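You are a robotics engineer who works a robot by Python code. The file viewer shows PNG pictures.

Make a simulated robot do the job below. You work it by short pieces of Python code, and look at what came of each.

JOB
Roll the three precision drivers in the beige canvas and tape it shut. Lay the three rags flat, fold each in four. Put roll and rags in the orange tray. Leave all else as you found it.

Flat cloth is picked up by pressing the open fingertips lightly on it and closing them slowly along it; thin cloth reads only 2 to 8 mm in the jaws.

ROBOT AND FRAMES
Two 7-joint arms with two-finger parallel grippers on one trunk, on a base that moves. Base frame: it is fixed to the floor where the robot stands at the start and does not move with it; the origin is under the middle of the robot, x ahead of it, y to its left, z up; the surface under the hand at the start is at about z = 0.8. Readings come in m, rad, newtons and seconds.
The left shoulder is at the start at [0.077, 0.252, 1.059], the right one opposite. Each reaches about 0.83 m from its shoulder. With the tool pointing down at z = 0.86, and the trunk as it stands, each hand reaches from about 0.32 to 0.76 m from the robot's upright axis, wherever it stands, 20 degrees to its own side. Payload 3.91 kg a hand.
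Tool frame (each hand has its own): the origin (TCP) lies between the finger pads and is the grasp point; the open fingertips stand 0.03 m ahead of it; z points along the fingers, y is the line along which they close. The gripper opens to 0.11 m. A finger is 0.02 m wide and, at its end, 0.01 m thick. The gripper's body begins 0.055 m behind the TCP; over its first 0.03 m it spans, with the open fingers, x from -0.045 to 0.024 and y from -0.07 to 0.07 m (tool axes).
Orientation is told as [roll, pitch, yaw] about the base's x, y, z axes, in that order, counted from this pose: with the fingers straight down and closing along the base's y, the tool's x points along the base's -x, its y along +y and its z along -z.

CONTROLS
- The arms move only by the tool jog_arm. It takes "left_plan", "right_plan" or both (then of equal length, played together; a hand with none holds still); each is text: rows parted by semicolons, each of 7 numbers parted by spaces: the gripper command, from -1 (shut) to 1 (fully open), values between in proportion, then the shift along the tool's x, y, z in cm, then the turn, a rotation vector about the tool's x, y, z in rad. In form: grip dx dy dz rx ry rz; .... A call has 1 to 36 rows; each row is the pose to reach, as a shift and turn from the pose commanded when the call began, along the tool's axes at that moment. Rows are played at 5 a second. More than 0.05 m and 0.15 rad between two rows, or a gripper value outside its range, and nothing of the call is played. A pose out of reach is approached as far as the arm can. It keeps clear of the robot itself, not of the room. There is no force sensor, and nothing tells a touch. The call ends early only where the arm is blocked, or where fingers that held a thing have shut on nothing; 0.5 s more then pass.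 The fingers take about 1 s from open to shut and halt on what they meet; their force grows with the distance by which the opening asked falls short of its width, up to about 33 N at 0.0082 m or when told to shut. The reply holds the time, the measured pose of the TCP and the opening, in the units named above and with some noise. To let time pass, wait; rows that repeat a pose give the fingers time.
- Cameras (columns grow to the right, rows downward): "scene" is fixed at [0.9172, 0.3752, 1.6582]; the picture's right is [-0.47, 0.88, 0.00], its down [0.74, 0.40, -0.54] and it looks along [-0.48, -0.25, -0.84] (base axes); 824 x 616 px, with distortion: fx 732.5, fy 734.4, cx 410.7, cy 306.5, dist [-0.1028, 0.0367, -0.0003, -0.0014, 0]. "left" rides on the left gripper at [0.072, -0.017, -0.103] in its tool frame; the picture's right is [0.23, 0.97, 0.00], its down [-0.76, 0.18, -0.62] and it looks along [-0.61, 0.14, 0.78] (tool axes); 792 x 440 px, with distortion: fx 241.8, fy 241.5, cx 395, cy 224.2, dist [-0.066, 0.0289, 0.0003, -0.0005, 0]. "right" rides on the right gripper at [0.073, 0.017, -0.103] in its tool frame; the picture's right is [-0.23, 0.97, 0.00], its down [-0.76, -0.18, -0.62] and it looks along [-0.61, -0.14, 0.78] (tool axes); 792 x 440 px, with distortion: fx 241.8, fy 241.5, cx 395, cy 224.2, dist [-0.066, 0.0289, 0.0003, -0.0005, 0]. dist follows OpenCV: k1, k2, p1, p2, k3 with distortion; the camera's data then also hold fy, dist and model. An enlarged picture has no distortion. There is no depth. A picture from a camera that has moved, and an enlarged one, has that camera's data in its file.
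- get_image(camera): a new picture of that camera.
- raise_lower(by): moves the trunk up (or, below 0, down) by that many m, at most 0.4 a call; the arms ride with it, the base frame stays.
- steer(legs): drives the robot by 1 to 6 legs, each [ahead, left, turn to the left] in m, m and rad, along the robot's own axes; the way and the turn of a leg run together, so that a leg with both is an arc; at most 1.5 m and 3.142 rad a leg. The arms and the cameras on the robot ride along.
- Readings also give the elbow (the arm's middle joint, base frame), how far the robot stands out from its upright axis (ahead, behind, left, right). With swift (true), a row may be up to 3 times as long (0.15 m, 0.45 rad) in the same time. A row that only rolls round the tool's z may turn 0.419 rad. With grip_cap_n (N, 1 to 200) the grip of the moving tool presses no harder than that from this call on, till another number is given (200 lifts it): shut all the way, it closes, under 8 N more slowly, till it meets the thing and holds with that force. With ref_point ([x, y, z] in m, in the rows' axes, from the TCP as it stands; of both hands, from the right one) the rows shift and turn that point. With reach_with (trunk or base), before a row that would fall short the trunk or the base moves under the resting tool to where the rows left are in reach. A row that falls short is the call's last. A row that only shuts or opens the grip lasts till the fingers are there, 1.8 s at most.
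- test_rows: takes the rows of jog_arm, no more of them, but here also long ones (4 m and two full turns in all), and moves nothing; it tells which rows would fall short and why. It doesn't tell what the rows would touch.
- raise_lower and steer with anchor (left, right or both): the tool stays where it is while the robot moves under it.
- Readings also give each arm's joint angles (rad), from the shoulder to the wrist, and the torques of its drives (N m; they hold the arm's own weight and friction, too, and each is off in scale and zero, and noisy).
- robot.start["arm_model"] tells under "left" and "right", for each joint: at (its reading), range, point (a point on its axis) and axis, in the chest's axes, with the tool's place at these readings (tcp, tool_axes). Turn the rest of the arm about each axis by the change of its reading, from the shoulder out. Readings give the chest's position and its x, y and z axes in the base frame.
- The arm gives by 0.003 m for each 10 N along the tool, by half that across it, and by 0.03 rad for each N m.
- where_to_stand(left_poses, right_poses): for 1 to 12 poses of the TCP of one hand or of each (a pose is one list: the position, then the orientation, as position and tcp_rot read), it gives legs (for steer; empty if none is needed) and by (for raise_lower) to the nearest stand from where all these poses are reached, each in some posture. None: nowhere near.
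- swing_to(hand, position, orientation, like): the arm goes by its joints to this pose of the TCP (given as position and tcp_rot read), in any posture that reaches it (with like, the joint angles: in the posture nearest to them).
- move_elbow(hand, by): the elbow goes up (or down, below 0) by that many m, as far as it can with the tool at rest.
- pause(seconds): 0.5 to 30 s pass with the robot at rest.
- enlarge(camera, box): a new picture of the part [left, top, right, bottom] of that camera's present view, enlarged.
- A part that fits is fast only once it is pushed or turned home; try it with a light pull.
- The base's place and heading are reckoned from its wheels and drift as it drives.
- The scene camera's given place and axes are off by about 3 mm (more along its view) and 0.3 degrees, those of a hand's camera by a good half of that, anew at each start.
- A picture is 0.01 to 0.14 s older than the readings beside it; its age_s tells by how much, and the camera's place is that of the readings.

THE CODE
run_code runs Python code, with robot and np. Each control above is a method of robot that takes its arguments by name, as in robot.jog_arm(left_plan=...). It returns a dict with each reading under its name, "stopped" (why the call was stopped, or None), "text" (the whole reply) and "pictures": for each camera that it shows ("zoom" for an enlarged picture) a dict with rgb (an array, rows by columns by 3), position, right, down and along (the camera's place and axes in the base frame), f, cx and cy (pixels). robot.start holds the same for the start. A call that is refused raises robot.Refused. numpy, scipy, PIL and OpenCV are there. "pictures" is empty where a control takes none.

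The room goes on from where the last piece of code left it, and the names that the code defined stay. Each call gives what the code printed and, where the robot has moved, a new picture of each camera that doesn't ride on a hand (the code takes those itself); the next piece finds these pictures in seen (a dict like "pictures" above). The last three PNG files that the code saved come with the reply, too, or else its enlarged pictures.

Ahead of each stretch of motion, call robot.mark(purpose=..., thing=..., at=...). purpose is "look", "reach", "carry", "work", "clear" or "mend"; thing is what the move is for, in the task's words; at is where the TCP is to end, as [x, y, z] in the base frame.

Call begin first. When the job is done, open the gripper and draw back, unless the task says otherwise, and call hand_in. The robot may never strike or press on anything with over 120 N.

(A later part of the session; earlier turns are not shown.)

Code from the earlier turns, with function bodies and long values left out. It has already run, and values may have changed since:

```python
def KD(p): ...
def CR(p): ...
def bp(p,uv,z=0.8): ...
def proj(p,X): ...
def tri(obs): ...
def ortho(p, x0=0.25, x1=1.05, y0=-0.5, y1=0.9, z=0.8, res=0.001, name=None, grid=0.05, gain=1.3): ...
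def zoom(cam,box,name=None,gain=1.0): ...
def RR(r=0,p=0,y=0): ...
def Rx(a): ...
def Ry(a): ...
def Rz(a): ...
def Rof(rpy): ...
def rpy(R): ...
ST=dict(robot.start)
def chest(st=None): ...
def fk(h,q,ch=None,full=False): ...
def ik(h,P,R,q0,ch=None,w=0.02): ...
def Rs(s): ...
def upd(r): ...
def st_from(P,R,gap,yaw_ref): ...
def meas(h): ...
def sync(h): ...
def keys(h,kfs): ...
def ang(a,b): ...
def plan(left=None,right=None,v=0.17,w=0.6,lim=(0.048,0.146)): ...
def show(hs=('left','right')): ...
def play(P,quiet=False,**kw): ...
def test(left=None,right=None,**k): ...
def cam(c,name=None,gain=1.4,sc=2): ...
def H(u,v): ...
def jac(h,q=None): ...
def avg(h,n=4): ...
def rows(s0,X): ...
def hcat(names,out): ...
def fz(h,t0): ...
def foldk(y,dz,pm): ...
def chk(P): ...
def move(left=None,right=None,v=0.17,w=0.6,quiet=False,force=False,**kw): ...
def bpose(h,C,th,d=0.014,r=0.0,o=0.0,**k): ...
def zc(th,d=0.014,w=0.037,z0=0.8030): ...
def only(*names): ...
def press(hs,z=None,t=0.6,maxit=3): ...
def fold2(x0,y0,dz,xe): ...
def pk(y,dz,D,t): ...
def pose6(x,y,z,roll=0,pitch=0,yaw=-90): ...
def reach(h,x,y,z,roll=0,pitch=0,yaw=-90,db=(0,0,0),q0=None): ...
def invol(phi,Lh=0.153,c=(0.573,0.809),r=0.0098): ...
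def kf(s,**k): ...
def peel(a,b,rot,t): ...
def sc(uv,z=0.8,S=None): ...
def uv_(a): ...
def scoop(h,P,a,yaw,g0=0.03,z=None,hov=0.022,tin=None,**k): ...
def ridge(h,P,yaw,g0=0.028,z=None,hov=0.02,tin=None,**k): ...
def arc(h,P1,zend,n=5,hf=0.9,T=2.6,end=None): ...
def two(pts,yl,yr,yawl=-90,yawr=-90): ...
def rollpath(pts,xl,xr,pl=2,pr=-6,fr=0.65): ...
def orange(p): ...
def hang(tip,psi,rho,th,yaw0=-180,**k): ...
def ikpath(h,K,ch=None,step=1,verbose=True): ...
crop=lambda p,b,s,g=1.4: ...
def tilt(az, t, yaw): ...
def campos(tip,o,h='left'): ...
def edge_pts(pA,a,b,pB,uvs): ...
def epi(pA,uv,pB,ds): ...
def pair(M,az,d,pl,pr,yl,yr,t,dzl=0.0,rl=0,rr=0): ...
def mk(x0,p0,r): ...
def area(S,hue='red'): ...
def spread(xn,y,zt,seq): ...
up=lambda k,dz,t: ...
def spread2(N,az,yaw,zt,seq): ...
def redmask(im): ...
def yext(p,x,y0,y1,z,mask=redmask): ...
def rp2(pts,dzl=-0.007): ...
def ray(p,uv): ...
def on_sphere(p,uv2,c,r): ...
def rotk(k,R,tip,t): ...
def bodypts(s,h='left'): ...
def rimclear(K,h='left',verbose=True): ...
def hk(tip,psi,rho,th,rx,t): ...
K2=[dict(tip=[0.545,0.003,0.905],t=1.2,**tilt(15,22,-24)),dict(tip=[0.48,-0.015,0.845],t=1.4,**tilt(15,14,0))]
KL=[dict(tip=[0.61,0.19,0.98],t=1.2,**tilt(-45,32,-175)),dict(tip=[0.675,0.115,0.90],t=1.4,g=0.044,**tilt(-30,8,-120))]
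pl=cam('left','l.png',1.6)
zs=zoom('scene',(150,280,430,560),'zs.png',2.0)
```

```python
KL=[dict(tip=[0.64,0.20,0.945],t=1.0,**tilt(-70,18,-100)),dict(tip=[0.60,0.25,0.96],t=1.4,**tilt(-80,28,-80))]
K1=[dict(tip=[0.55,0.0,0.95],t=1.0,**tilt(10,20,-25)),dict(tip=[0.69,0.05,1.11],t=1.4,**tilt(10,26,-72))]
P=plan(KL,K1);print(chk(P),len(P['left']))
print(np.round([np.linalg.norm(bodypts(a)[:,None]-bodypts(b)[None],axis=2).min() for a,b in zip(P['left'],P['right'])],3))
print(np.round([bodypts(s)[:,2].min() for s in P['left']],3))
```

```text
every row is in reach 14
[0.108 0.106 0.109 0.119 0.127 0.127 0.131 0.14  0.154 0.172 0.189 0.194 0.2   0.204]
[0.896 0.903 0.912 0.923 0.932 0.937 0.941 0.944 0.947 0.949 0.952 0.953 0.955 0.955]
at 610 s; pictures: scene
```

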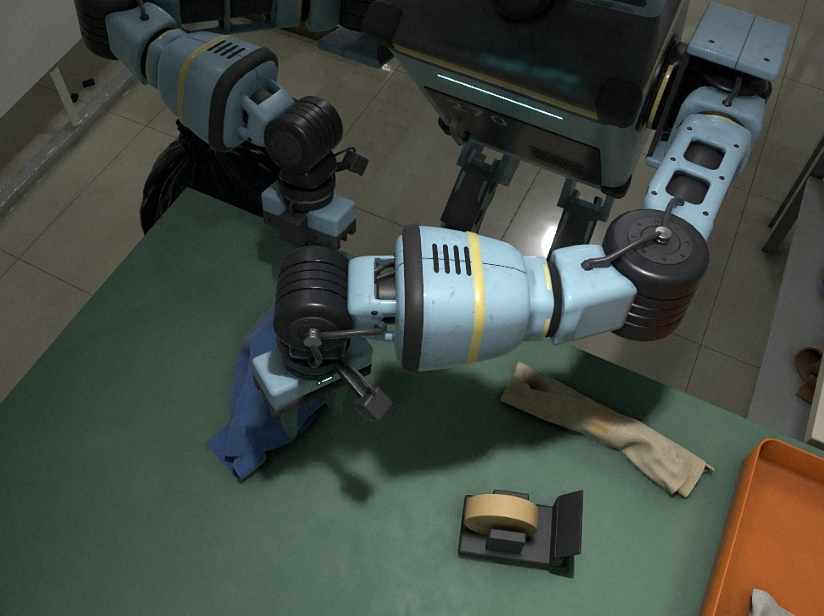

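```python
robot.mark(purpose="mend",thing="blue rag, free its tucked corner",at=[0.677,0.048,1.137])
move(left=KL,right=K1)
pl=cam('left','l.png',1.6)
zl=zoom('left',(280,40,520,240),'zl.png',2.0)
zs=zoom('scene',(120,240,400,520),'zs.png',2.0)
```

```text
rows 13 t 613.1
left meas [  0.5973   0.2635   0.9864 -27.6409  -5.132  -78.5068   0.0446] 
   err mm [-0.3 -0.4 -0.1] deg [-0.1  0.1  0.2] q [2.241, 0.749, -1.395, 1.747, 1.868, -1.34, -0.377] tau [11.77, -0.59, 10.66, -1.15, 0.11, 0.53, 0.02]
right meas [  0.6763   0.047    1.1368   4.3842 -25.656  -72.9642   0.0019] 
   err mm [-0.7 -0.7 -0.2] deg [0. 0. 0.] q [2.679, 0.344, -1.609, 1.309, -1.447, 1.522, -0.902] tau [18.28, 0.66, 7.06, -3.39, -0.31, -0.33, -0.04]
at 615 s; pictures: scene, l.png, zl.png, zs.png
```

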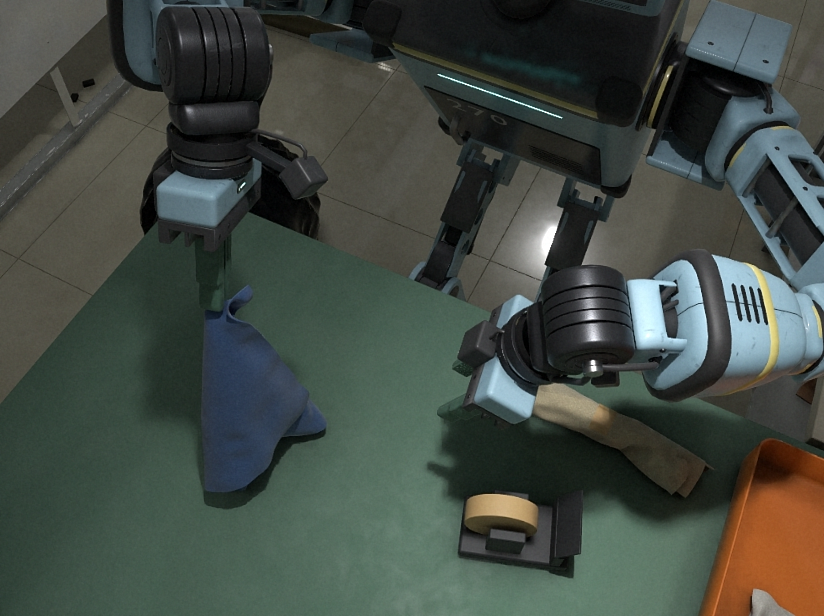

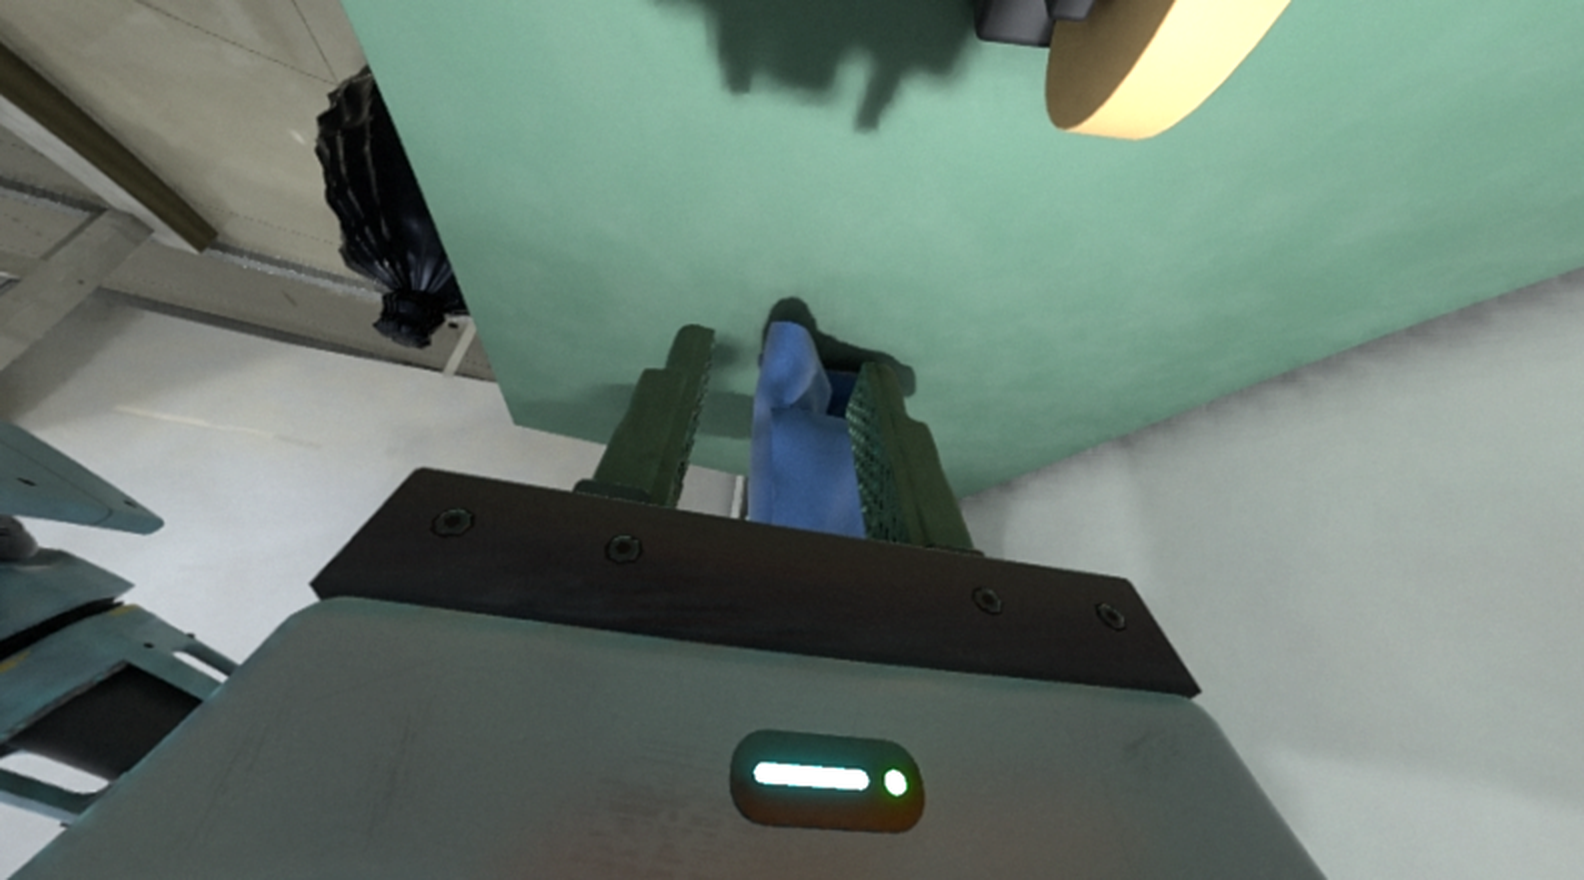

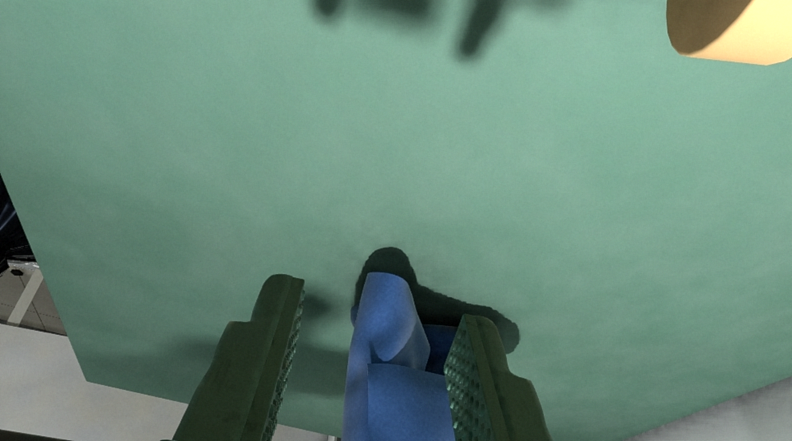

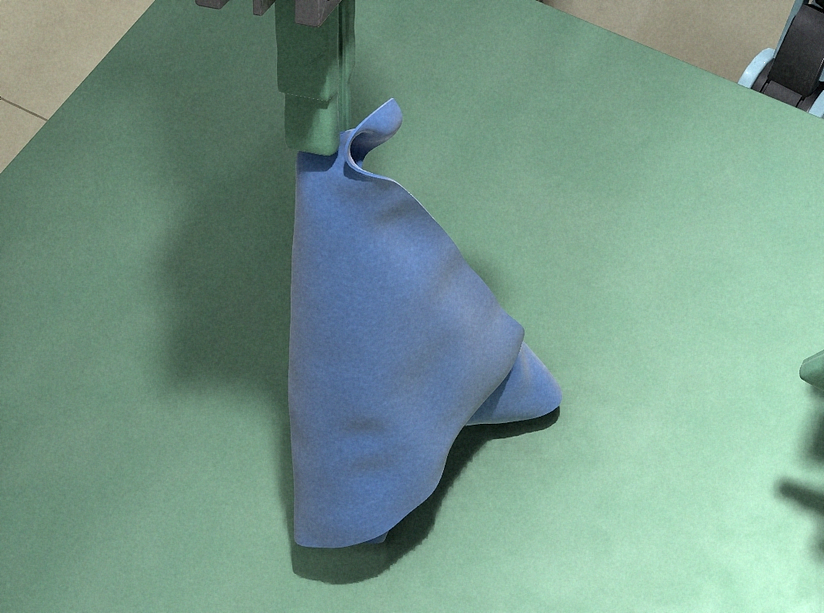

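```python
zl2=zoom('left',(360,150,450,270),'zl.png',2.2)
for uv in ((368,365),(440,376),(385,274),(388,360)):
    print(uv);print(np.round(epi(zl,uv,zs,np.arange(0.24,0.42,0.03)),3))
for uv in ((296,545),(380,538),(440,480),(465,425),(522,335),(562,405)):
    print(uv,[np.round(bp(zs,uv,z),3) for z in (0.83,0.87,0.90)])
```

```text
(368, 365)
[[  0.621   0.169   0.93  659.532 324.377]
 [  0.629   0.143   0.916 611.481 327.083]
 [  0.636   0.118   0.902 565.145 329.692]
 [  0.643   0.093   0.887 520.432 332.211]
 [  0.651   0.067   0.873 477.259 334.642]
 [  0.658   0.042   0.859 435.548 336.991]]
(440, 376)
[[  0.653   0.18    0.932 647.327 383.504]
 [  0.665   0.156   0.918 596.659 392.634]
 [  0.676   0.132   0.904 547.55  401.484]
 [  0.687   0.108   0.89  499.931 410.065]
 [  0.699   0.084   0.875 453.733 418.39 ]
 [  0.71    0.06    0.861 408.895 426.47 ]]
(385, 274)
[[  0.617   0.191   0.895 704.    365.293]
 [  0.624   0.169   0.877 662.083 372.039]
 [  0.63    0.146   0.858 621.918 378.503]
 [  0.637   0.124   0.839 583.397 384.702]
 [  0.644   0.101   0.821 546.421 390.653]
 [  0.651   0.079   0.802 510.899 396.369]]
(388, 360)
[[  0.629   0.173   0.927 659.294 343.148]
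 [  0.638   0.148   0.912 611.064 347.831]
 [  0.646   0.123   0.898 564.527 352.351]
 [  0.654   0.099   0.883 519.595 356.715]
 [  0.663   0.074   0.869 476.186 360.93 ]
 [  0.671   0.049   0.854 434.225 365.005]]
(296, 545) [array([0.787, 0.033, 0.83 ]), array([0.793, 0.05 , 0.87 ]), array([0.798, 0.062, 0.9  ])]
(380, 538) [array([0.762, 0.071, 0.83 ]), array([0.77 , 0.085, 0.87 ]), array([0.775, 0.096, 0.9  ])]
(440, 480) [array([0.72 , 0.081, 0.83 ]), array([0.729, 0.095, 0.87 ]), array([0.736, 0.106, 0.9  ])]
(465, 425) [array([0.686, 0.075, 0.83 ]), array([0.697, 0.09 , 0.87 ]), array([0.706, 0.1  , 0.9  ])]
(522, 335) [array([0.624, 0.073, 0.83 ]), array([0.638, 0.088, 0.87 ]), array([0.649, 0.099, 0.9  ])]
(562, 405) [array([0.65 , 0.117, 0.83 ]), array([0.663, 0.129, 0.87 ]), array([0.673, 0.139, 0.9  ])]
at 615 s; pictures: zl.png
```

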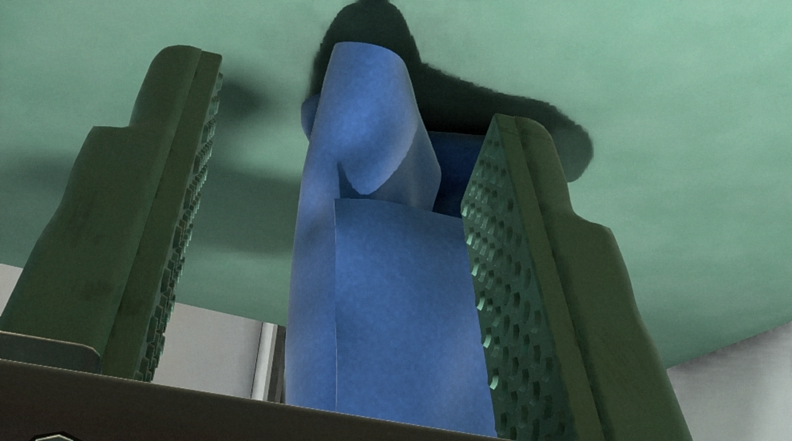

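```python
K1=[dict(tip=[0.655,0.008,1.07],t=.6),dict(tip=[0.585,-0.075,0.985],t=.9,**tilt(20,24,-70))]
KL=[dict(tip=[0.595,0.225,0.955],t=.6),dict(tip=[0.58,0.15,0.93],t=.9,**tilt(-85,30,-76))]
P=plan(KL,K1)
print(np.round([np.linalg.norm(bodypts(a)[:,None]-bodypts(b)[None],axis=2).min() for a,b in zip(P['left'],P['right'])],3))
robot.mark(purpose="work",thing="blue rag, lay it out with its next corner on top",at=[0.495,-0.172,0.878])
move(left=KL,right=K1)
pl=cam('left','l.png',1.6)
zl=zoom('left',(300,90,500,260),'zl.png',2.0)
zs=zoom('scene',(120,220,400,500),'zs.png',2.0)
```

```text
[0.204 0.202 0.2   0.197 0.193 0.189 0.186 0.185 0.185]
rows 8 t 617.1
left meas [  0.5782   0.1644   0.9565 -29.701   -2.9251 -75.3633   0.0446] 
   err mm [-0.5 -0.5  0.5] deg [ 0.2 -0.  -0.1] q [2.204, 0.546, -1.442, 1.756, 1.791, -1.216, -0.127] tau [12.08, -0.37, 10.53, -0.97, 0.08, 0.62, 0.01]
right meas [  0.573   -0.0796   1.012    7.9263 -22.7342 -71.7833   0.0019] 
   err mm [-0.5 -0.4 -0.4] deg [-0.1 -0.  -0.2] q [2.576, 0.929, -1.665, 2.042, -1.52, 1.379, -0.782] tau [13.66, -3.37, 7.86, -3.38, -0.14, -0.12, -0.01]
at 617 s; pictures: scene, l.png, zl.png, zs.png
```

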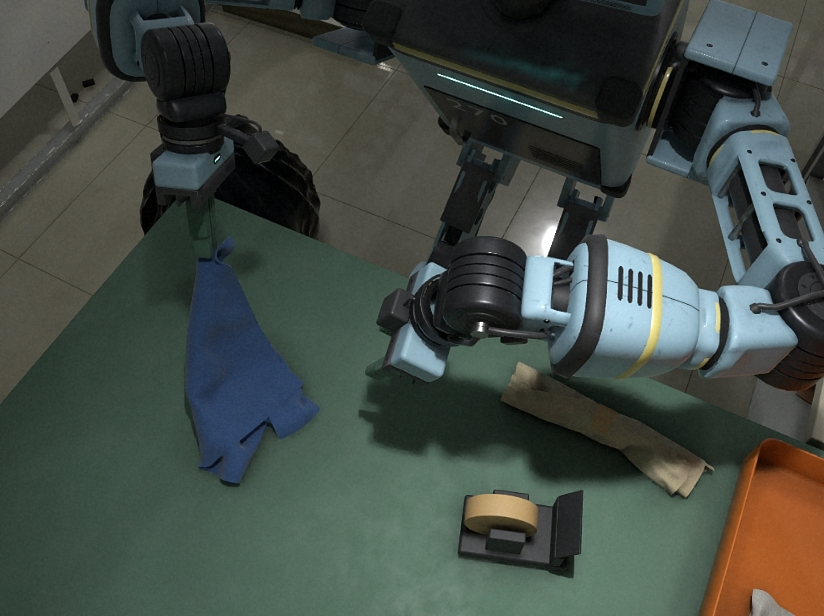

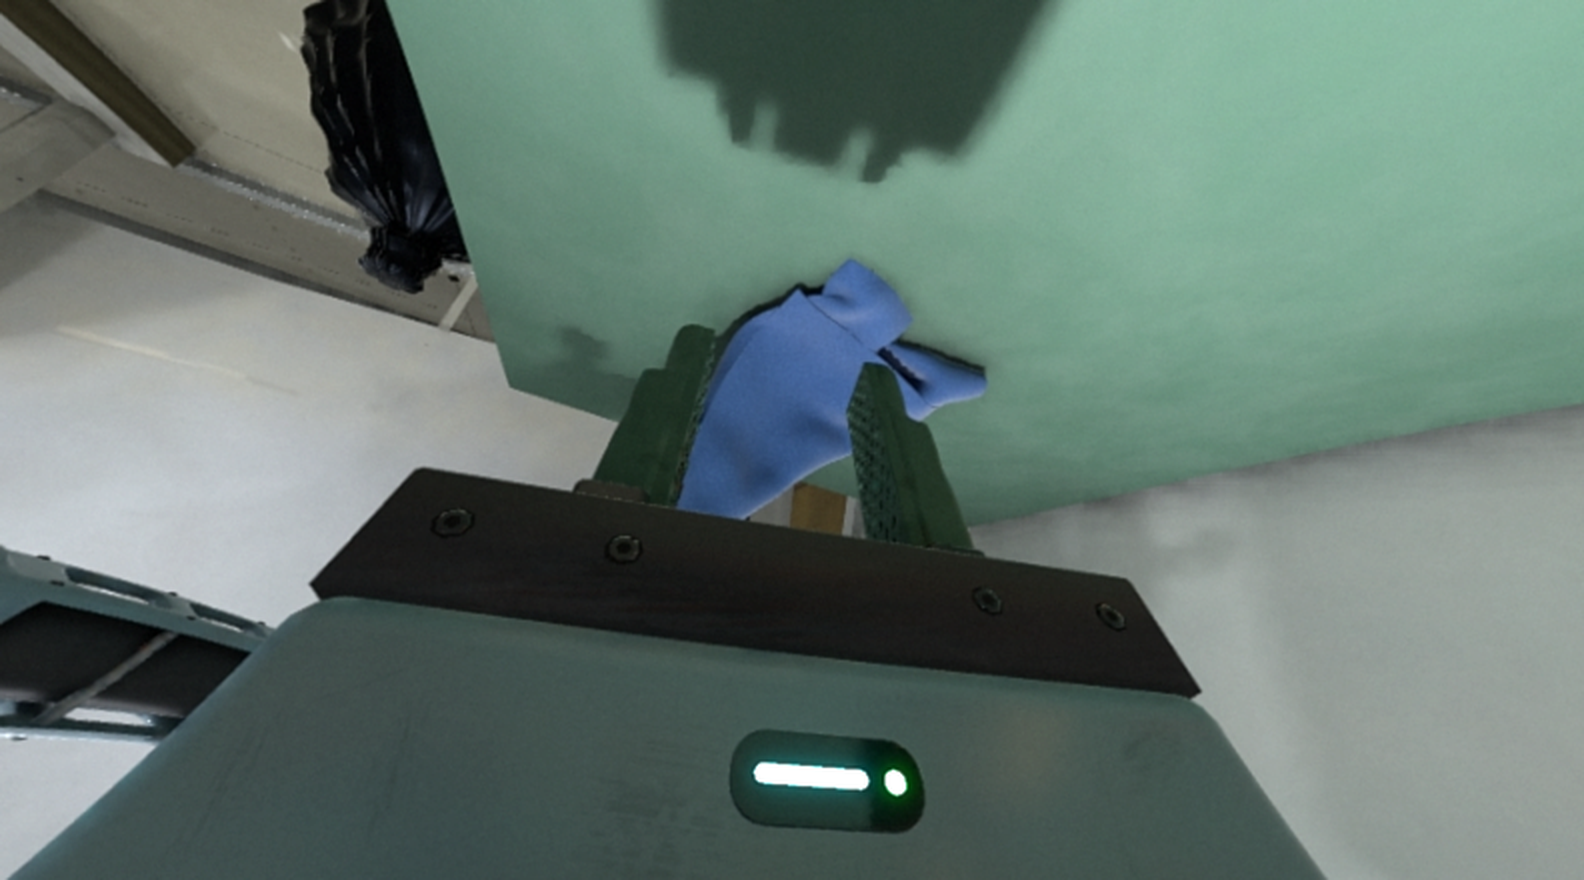

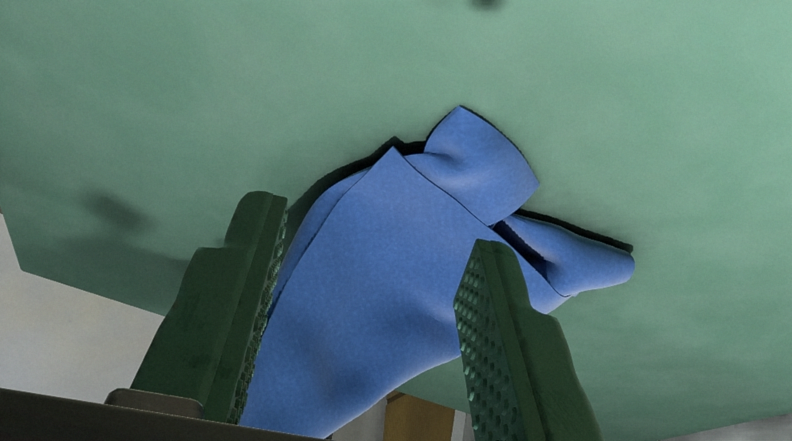

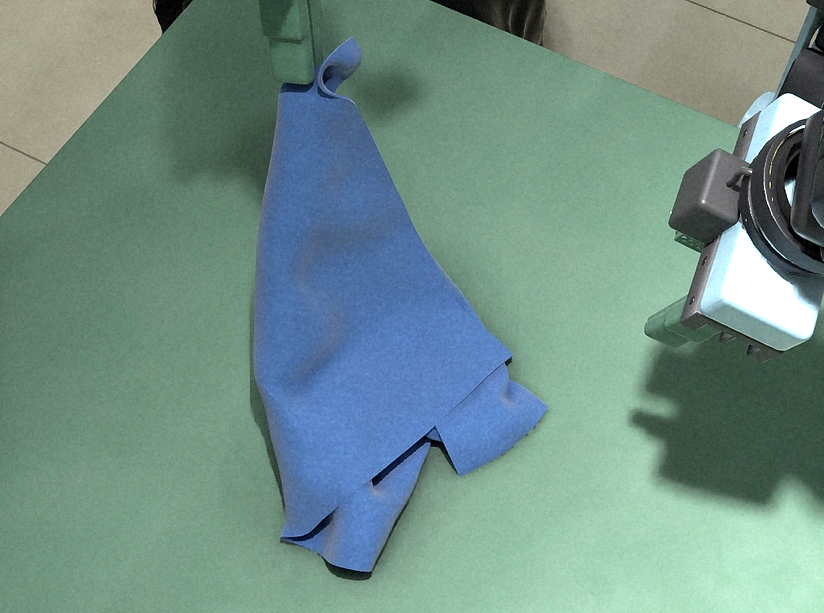

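```python
K2=[dict(tip=[0.555,-0.105,0.925],t=.9,**tilt(25,20,-35)),dict(tip=[0.52,-0.125,0.86],t=1.0,**tilt(30,14,5))]
KL=[dict(t=.9),dict(tip=[0.565,0.125,0.915],t=1.0,**tilt(-80,26,-66))]
P=plan(KL,K2)
print(np.round([np.linalg.norm(bodypts(a)[:,None]-bodypts(b)[None],axis=2).min() for a,b in zip(P['left'],P['right'])],3))
move(left=KL,right=K2)
pl=cam('left','l.png',1.6)
zl=zoom('left',(300,90,500,260),'zl.png',2.0)
zs=zoom('scene',(120,220,400,500),'zs.png',2.0)
```

```text
[0.185 0.191 0.196 0.192 0.189 0.189 0.188 0.187 0.185 0.183 0.178 0.173 0.168]
rows 12 t 620.1
left meas [  0.5625   0.1381   0.9418 -25.5568  -4.963  -64.9211   0.0446] 
   err mm [-0.2  0.1 -0.2] deg [ 0.  -0.1 -0. ] q [2.231, 0.473, -1.497, 1.796, 1.702, -1.21, 0.173] tau [12.26, -0.09, 10.64, -1.07, 0.14, 0.52, 0.0]
right meas [  0.5135  -0.1289   0.8887   6.9609 -12.1147   4.3373   0.0019] 
   err mm [-0.2 -0.3 -0.4] deg [0.  0.1 0.1] q [2.398, 1.133, -1.792, 2.225, -1.611, 1.309, -2.131] tau [11.87, -2.86, 7.49, -1.82, 0.0, -0.03, -0.11]
at 620 s; pictures: scene, l.png, zl.png, zs.png
```

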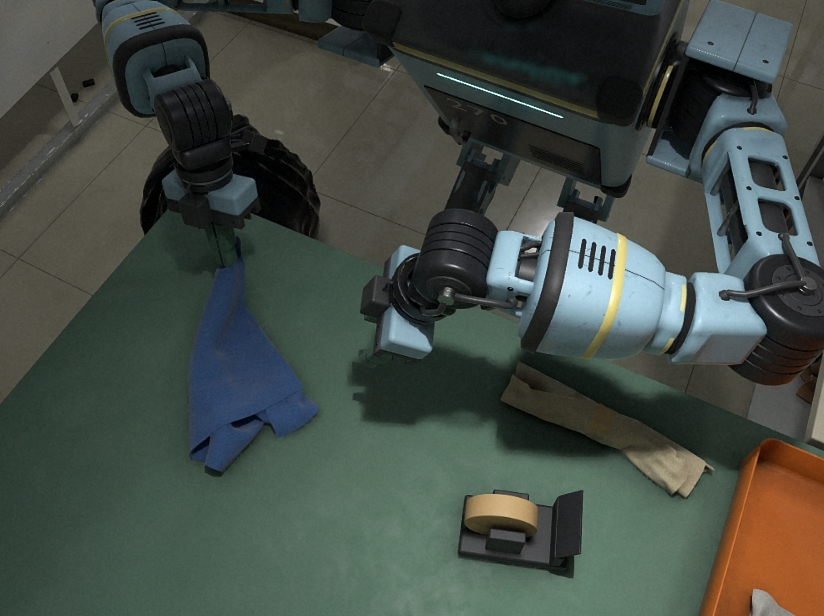

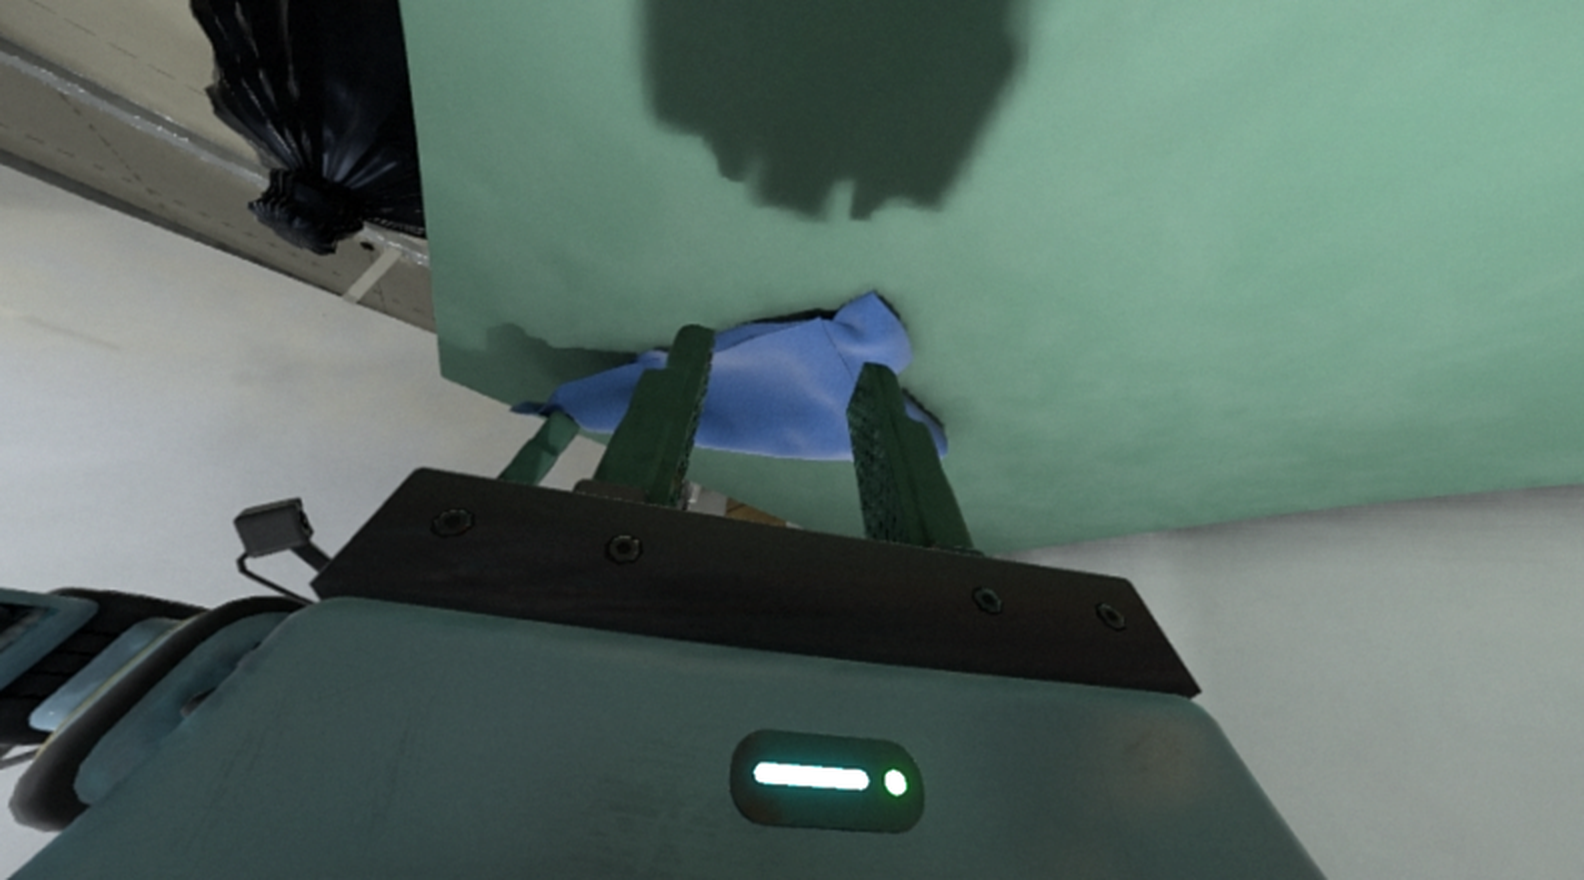

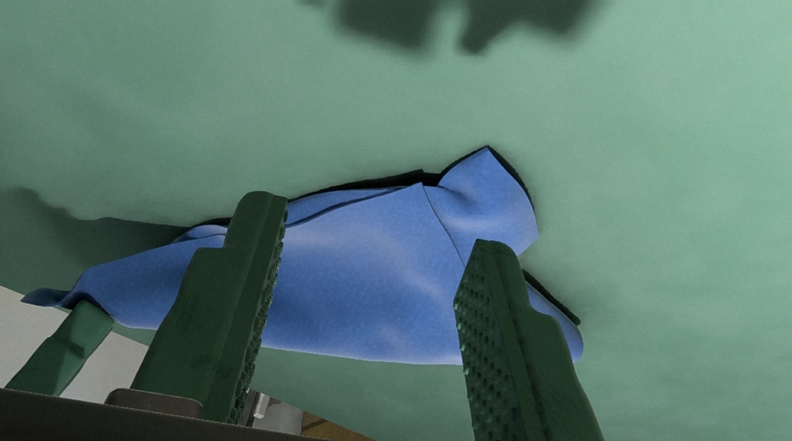

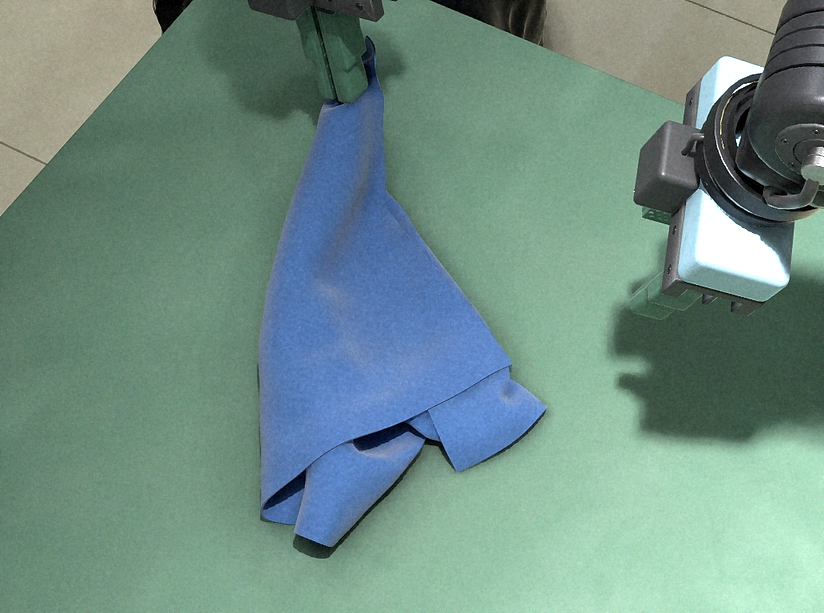

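```python
print('B',tri([(zl,(421,183)),(zs,(511,366))]))
print('fold end',tri([(zl,(489,146)),(zs,(547,408))]))
print('D',tri([(zl,(538,236)),(zs,(458,470))]))
zs2=zoom('scene',(225,345,345,455),'zs.png',2.2)
zl2=zoom('left',(365,135,470,215),'zl.png',2.0)
ortho(zs2,0.54,0.73,-0.03,0.15,0.812,0.00022,'o.png',grid=0.02,gain=2.2);
```

```text
B (array([0.6123, 0.0549, 0.812 ]), [0.0017, 0.0017])
fold end (array([0.623 , 0.0857, 0.8041]), [0.0015, 0.0015])
D (array([0.6801, 0.0605, 0.8029]), [0.0016, 0.0016])
at 620 s; pictures: zs.png, zl.png, o.png
```

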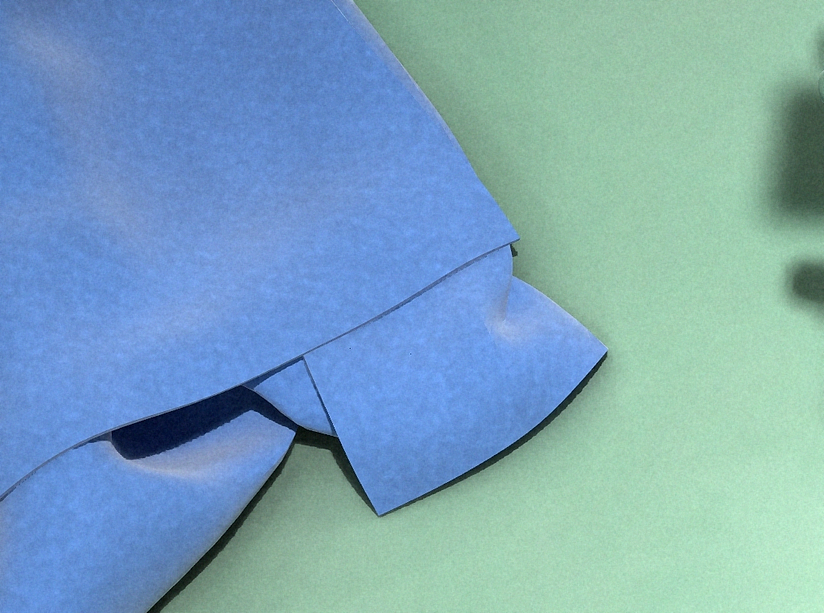

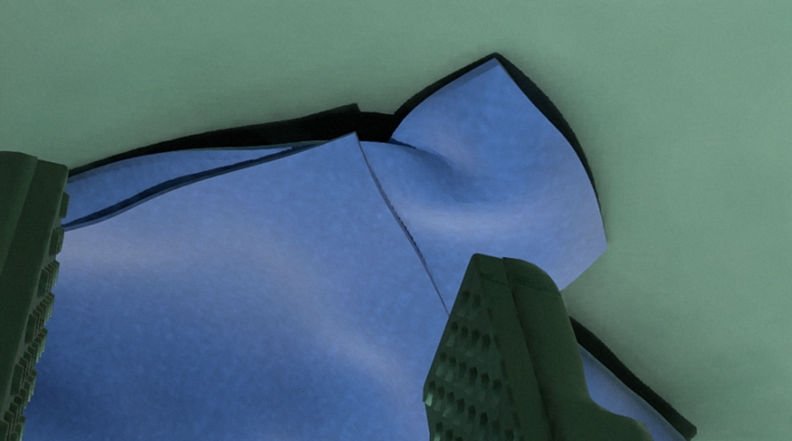

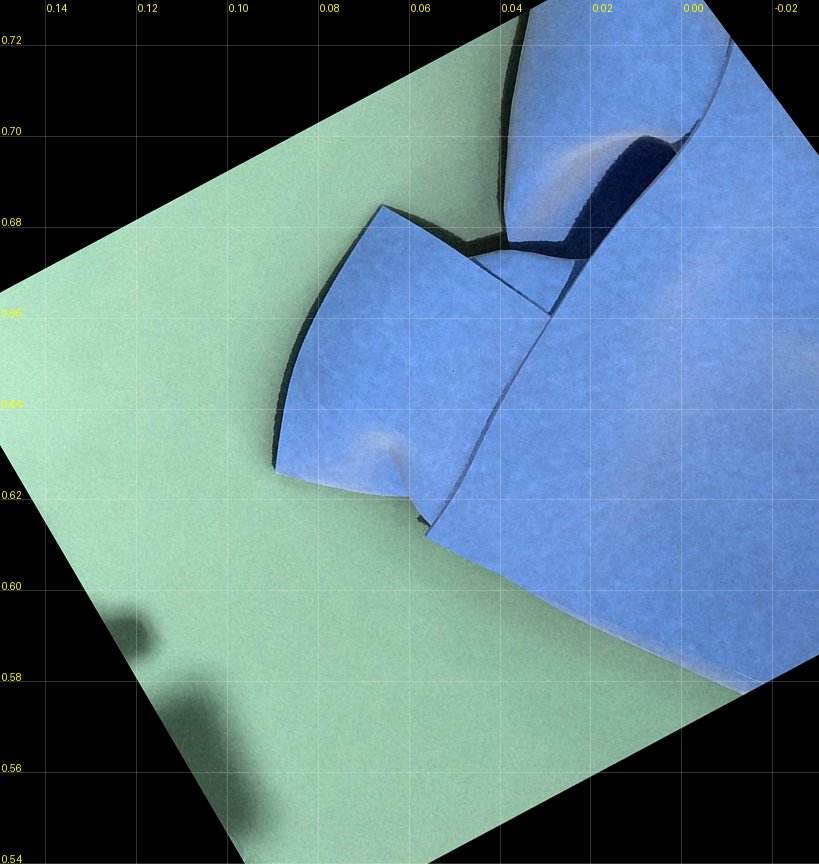

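```python
robot.mark(purpose="reach",thing="blue rag's second corner",at=[0.636,0.042,0.828])
K=[dict(tip=[0.615,0.062,0.865],t=.8,**tilt(-80,8,-70)),dict(tip=[0.6355,0.0425,0.827],roll=0,pitch=0,yaw=-71,g=0.0355,t=.7)]
move(left=K)
pl=cam('left','l.png',1.8)
ortho(pl,0.54,0.73,-0.03,0.15,0.808,0.00022,'o.png',grid=0.02,gain=2.2);
t0=np.array(ST['left_joint torques'])
```

```text
rows 8 t 622.2
left meas [  0.6348   0.0422   0.8576  -0.2364   0.1619 -71.2766   0.0358] 
   err mm [-0.7 -0.3  0.6] deg [-0.2  0.2 -0.3] q [2.199, -0.182, -1.693, 0.89, 1.7, -1.499, -0.183] tau [14.08, 0.79, 7.3, -1.18, -0.01, 0.14, 0.09]
at 622 s; pictures: scene, l.png, o.png
```

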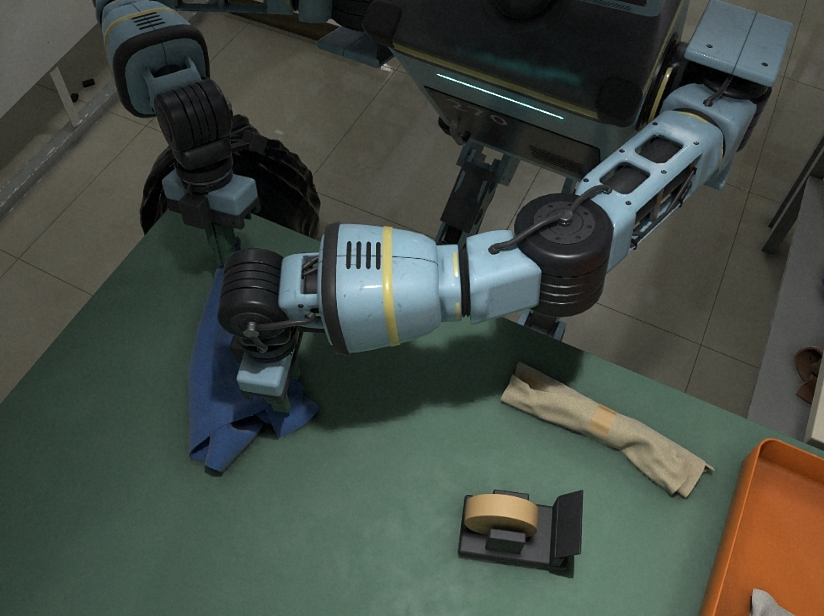

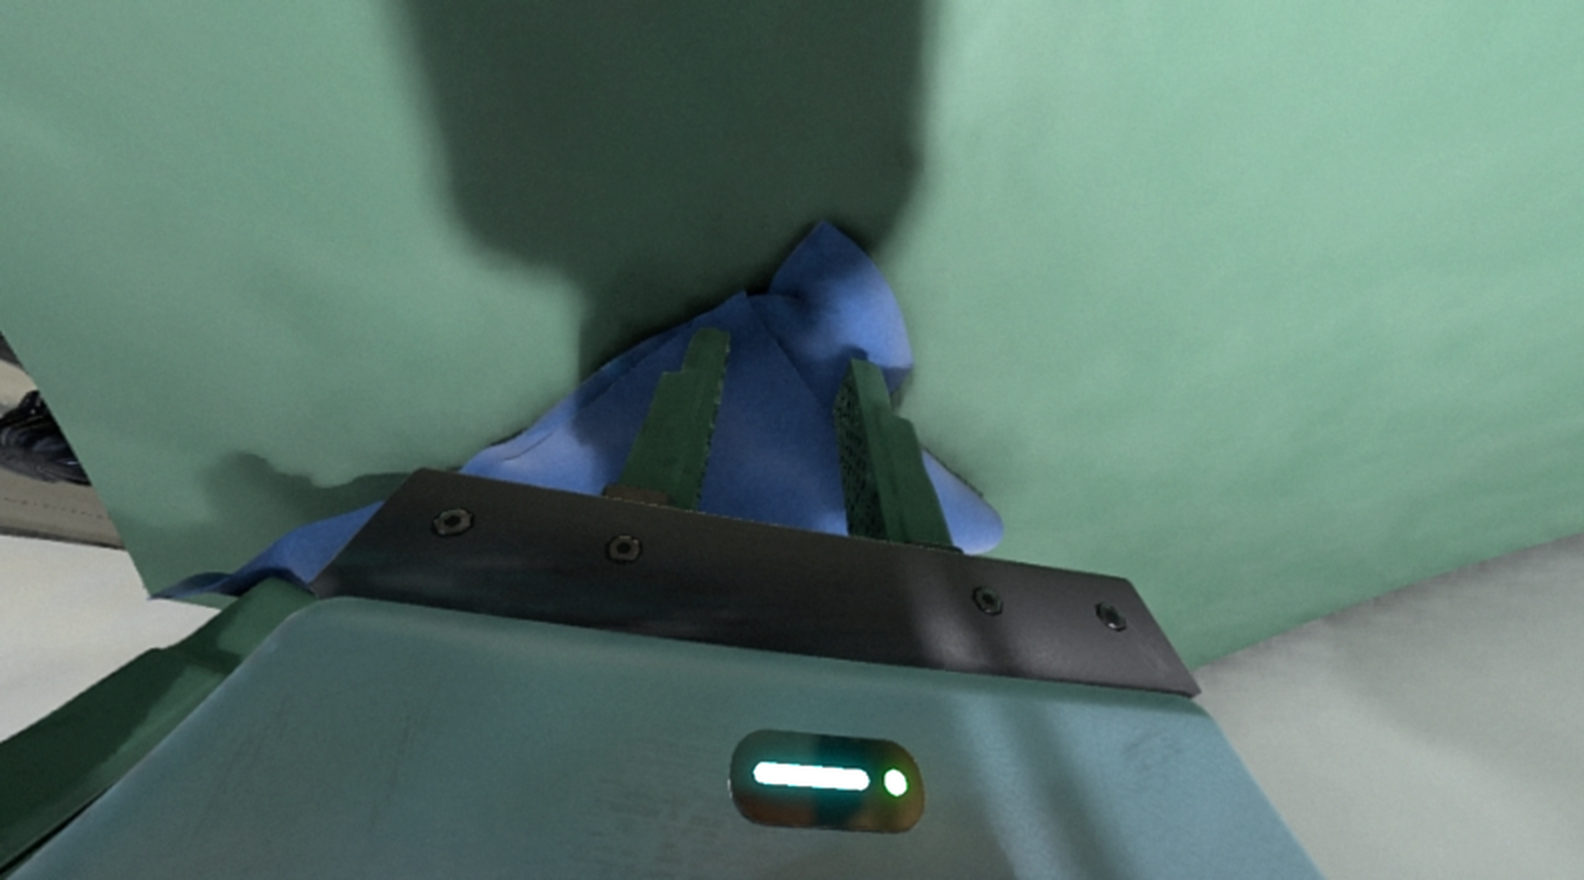

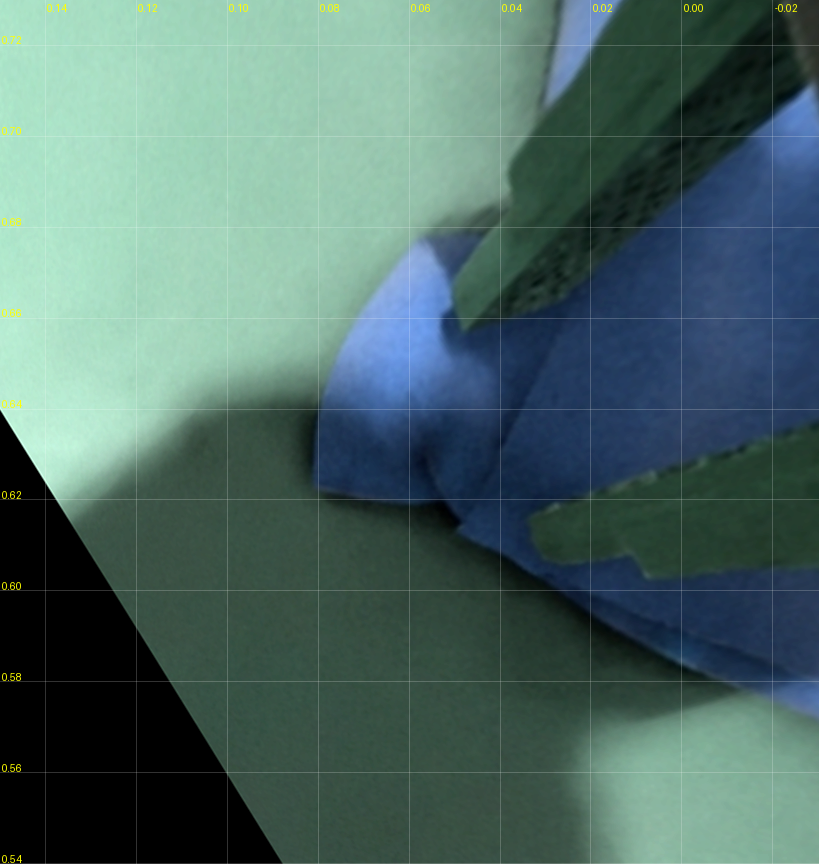

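```python
N=np.array([0.657,0.046])
def sp(F,rise,zt,t):
    v=np.array(F)-N;az=np.degrees(np.arctan2(v[1],v[0]))%360
    return spread2(N,az,az-270,zt,[(np.linalg.norm(v)-0.01,rise,t)])[0]
F0=np.array([0.616,0.029]);dv=np.array([np.cos(np.radians(150)),np.sin(np.radians(150))])
k=sp(F0,1.5,0.812,.4);print(k)
robot.mark(purpose="work",thing="blue rag, slide its second corner off the layers beneath",at=[0.612,0.051,0.827])
move(left=[k,sp(F0,1.5,0.7985,.6)])
print(fz('left',t0))
pl=cam('left','l.png',1.8)
zl2=zoom('left',(310,100,480,230),'zl.png',2.6)
```

```text
{'tip': [np.float64(0.6365117101973949), np.float64(0.037504855447700325), np.float64(0.8128513863295385)], 'g': np.float64(0.03438468204234432), 't': 0.4, 'roll': np.float64(-0.7416665891345656), 'pitch': np.float64(1.7891159518981243), 'yaw': np.float64(-67.49101512689421)}
rows 5 t 623.7
left meas [  0.6377   0.0372   0.831   -0.6654   1.8952 -67.3888   0.0326] 
   err mm [ 0.3 -0.7  1.7] deg [0.1 0.1 0.1] q [2.14, -0.223, -1.696, 0.791, 1.691, -1.487, -0.169] tau [12.58, -0.62, 5.74, -1.15, 0.09, 0.15, 0.06]
3.664448200440804
at 624 s; pictures: scene, l.png, zl.png
```

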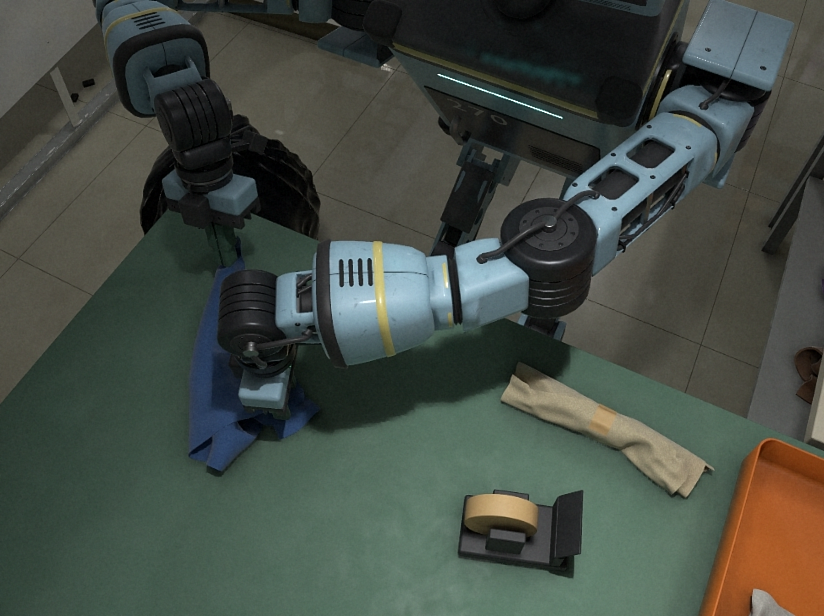

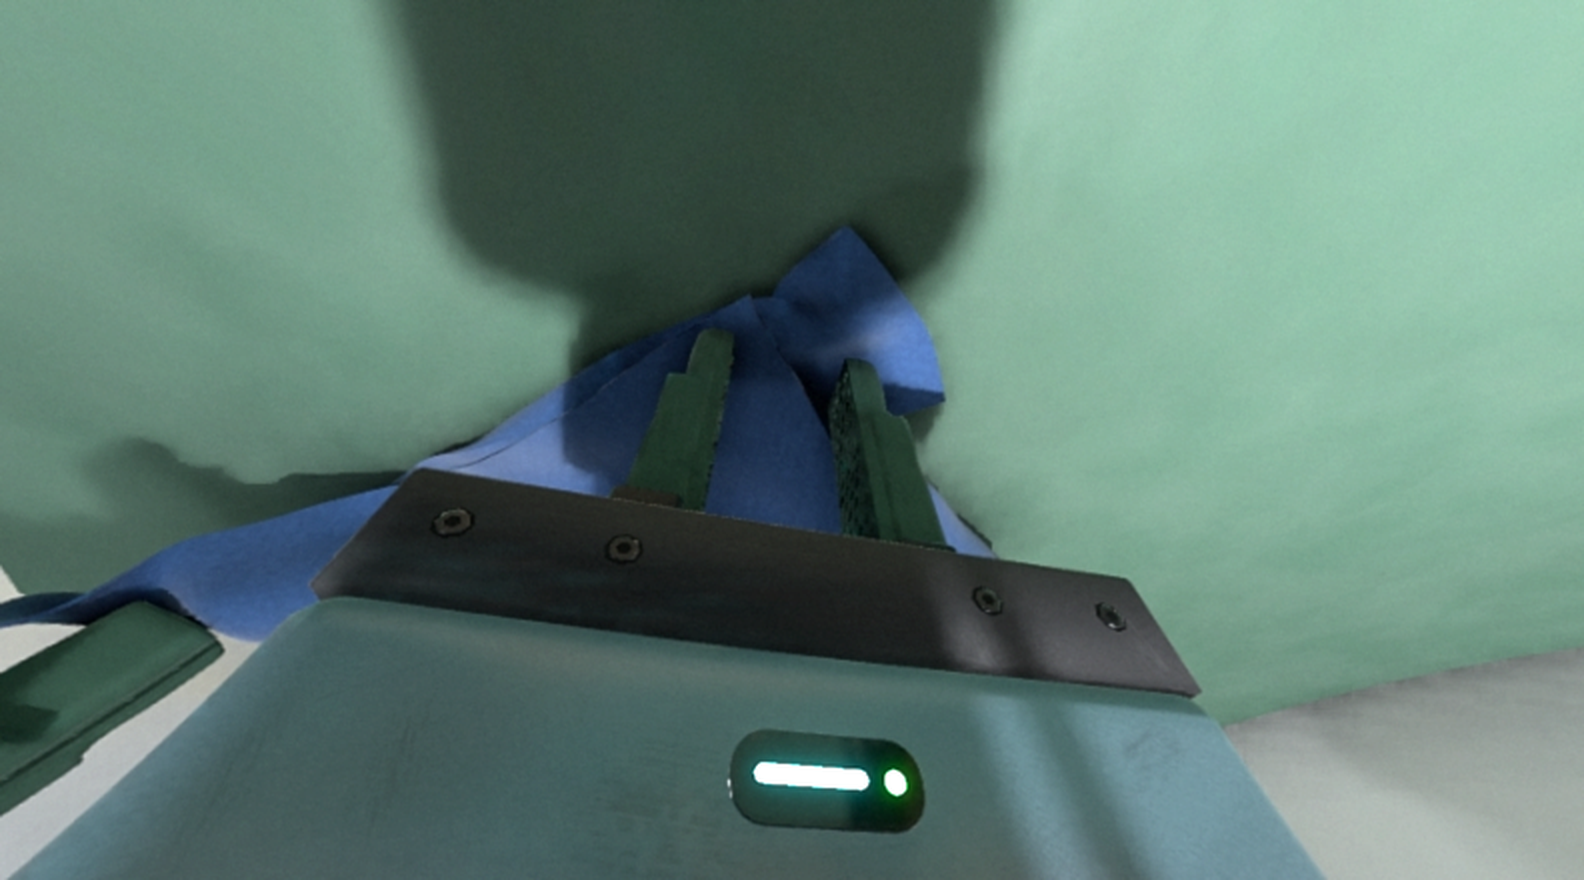

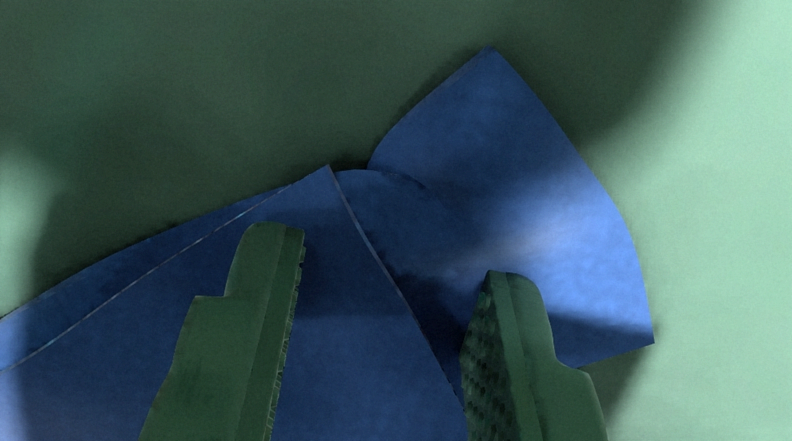

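```python
move(left=[sp(F0+dv*0.004,1.6,0.7975,.3),sp(F0+dv*0.02,0.8,0.7975,.7)])
print(fz('left',t0))
pl=cam('left','l.png',1.8)
zl2=zoom('left',(310,100,480,230),'zl.png',2.6)
```

```text
rows 6 t 625.3
left meas [  0.6282   0.0416   0.8301  -0.1769   0.4977 -82.9656   0.0468] 
   err mm [-0.  -0.9  2.2] deg [-0.1 -0.3  0.2] q [2.157, -0.173, -1.717, 0.918, 1.681, -1.461, -0.365] tau [12.17, 0.28, 6.26, -0.62, 0.29, -0.13, -0.01]
3.937029036001426
at 626 s; pictures: scene, l.png, zl.png
```

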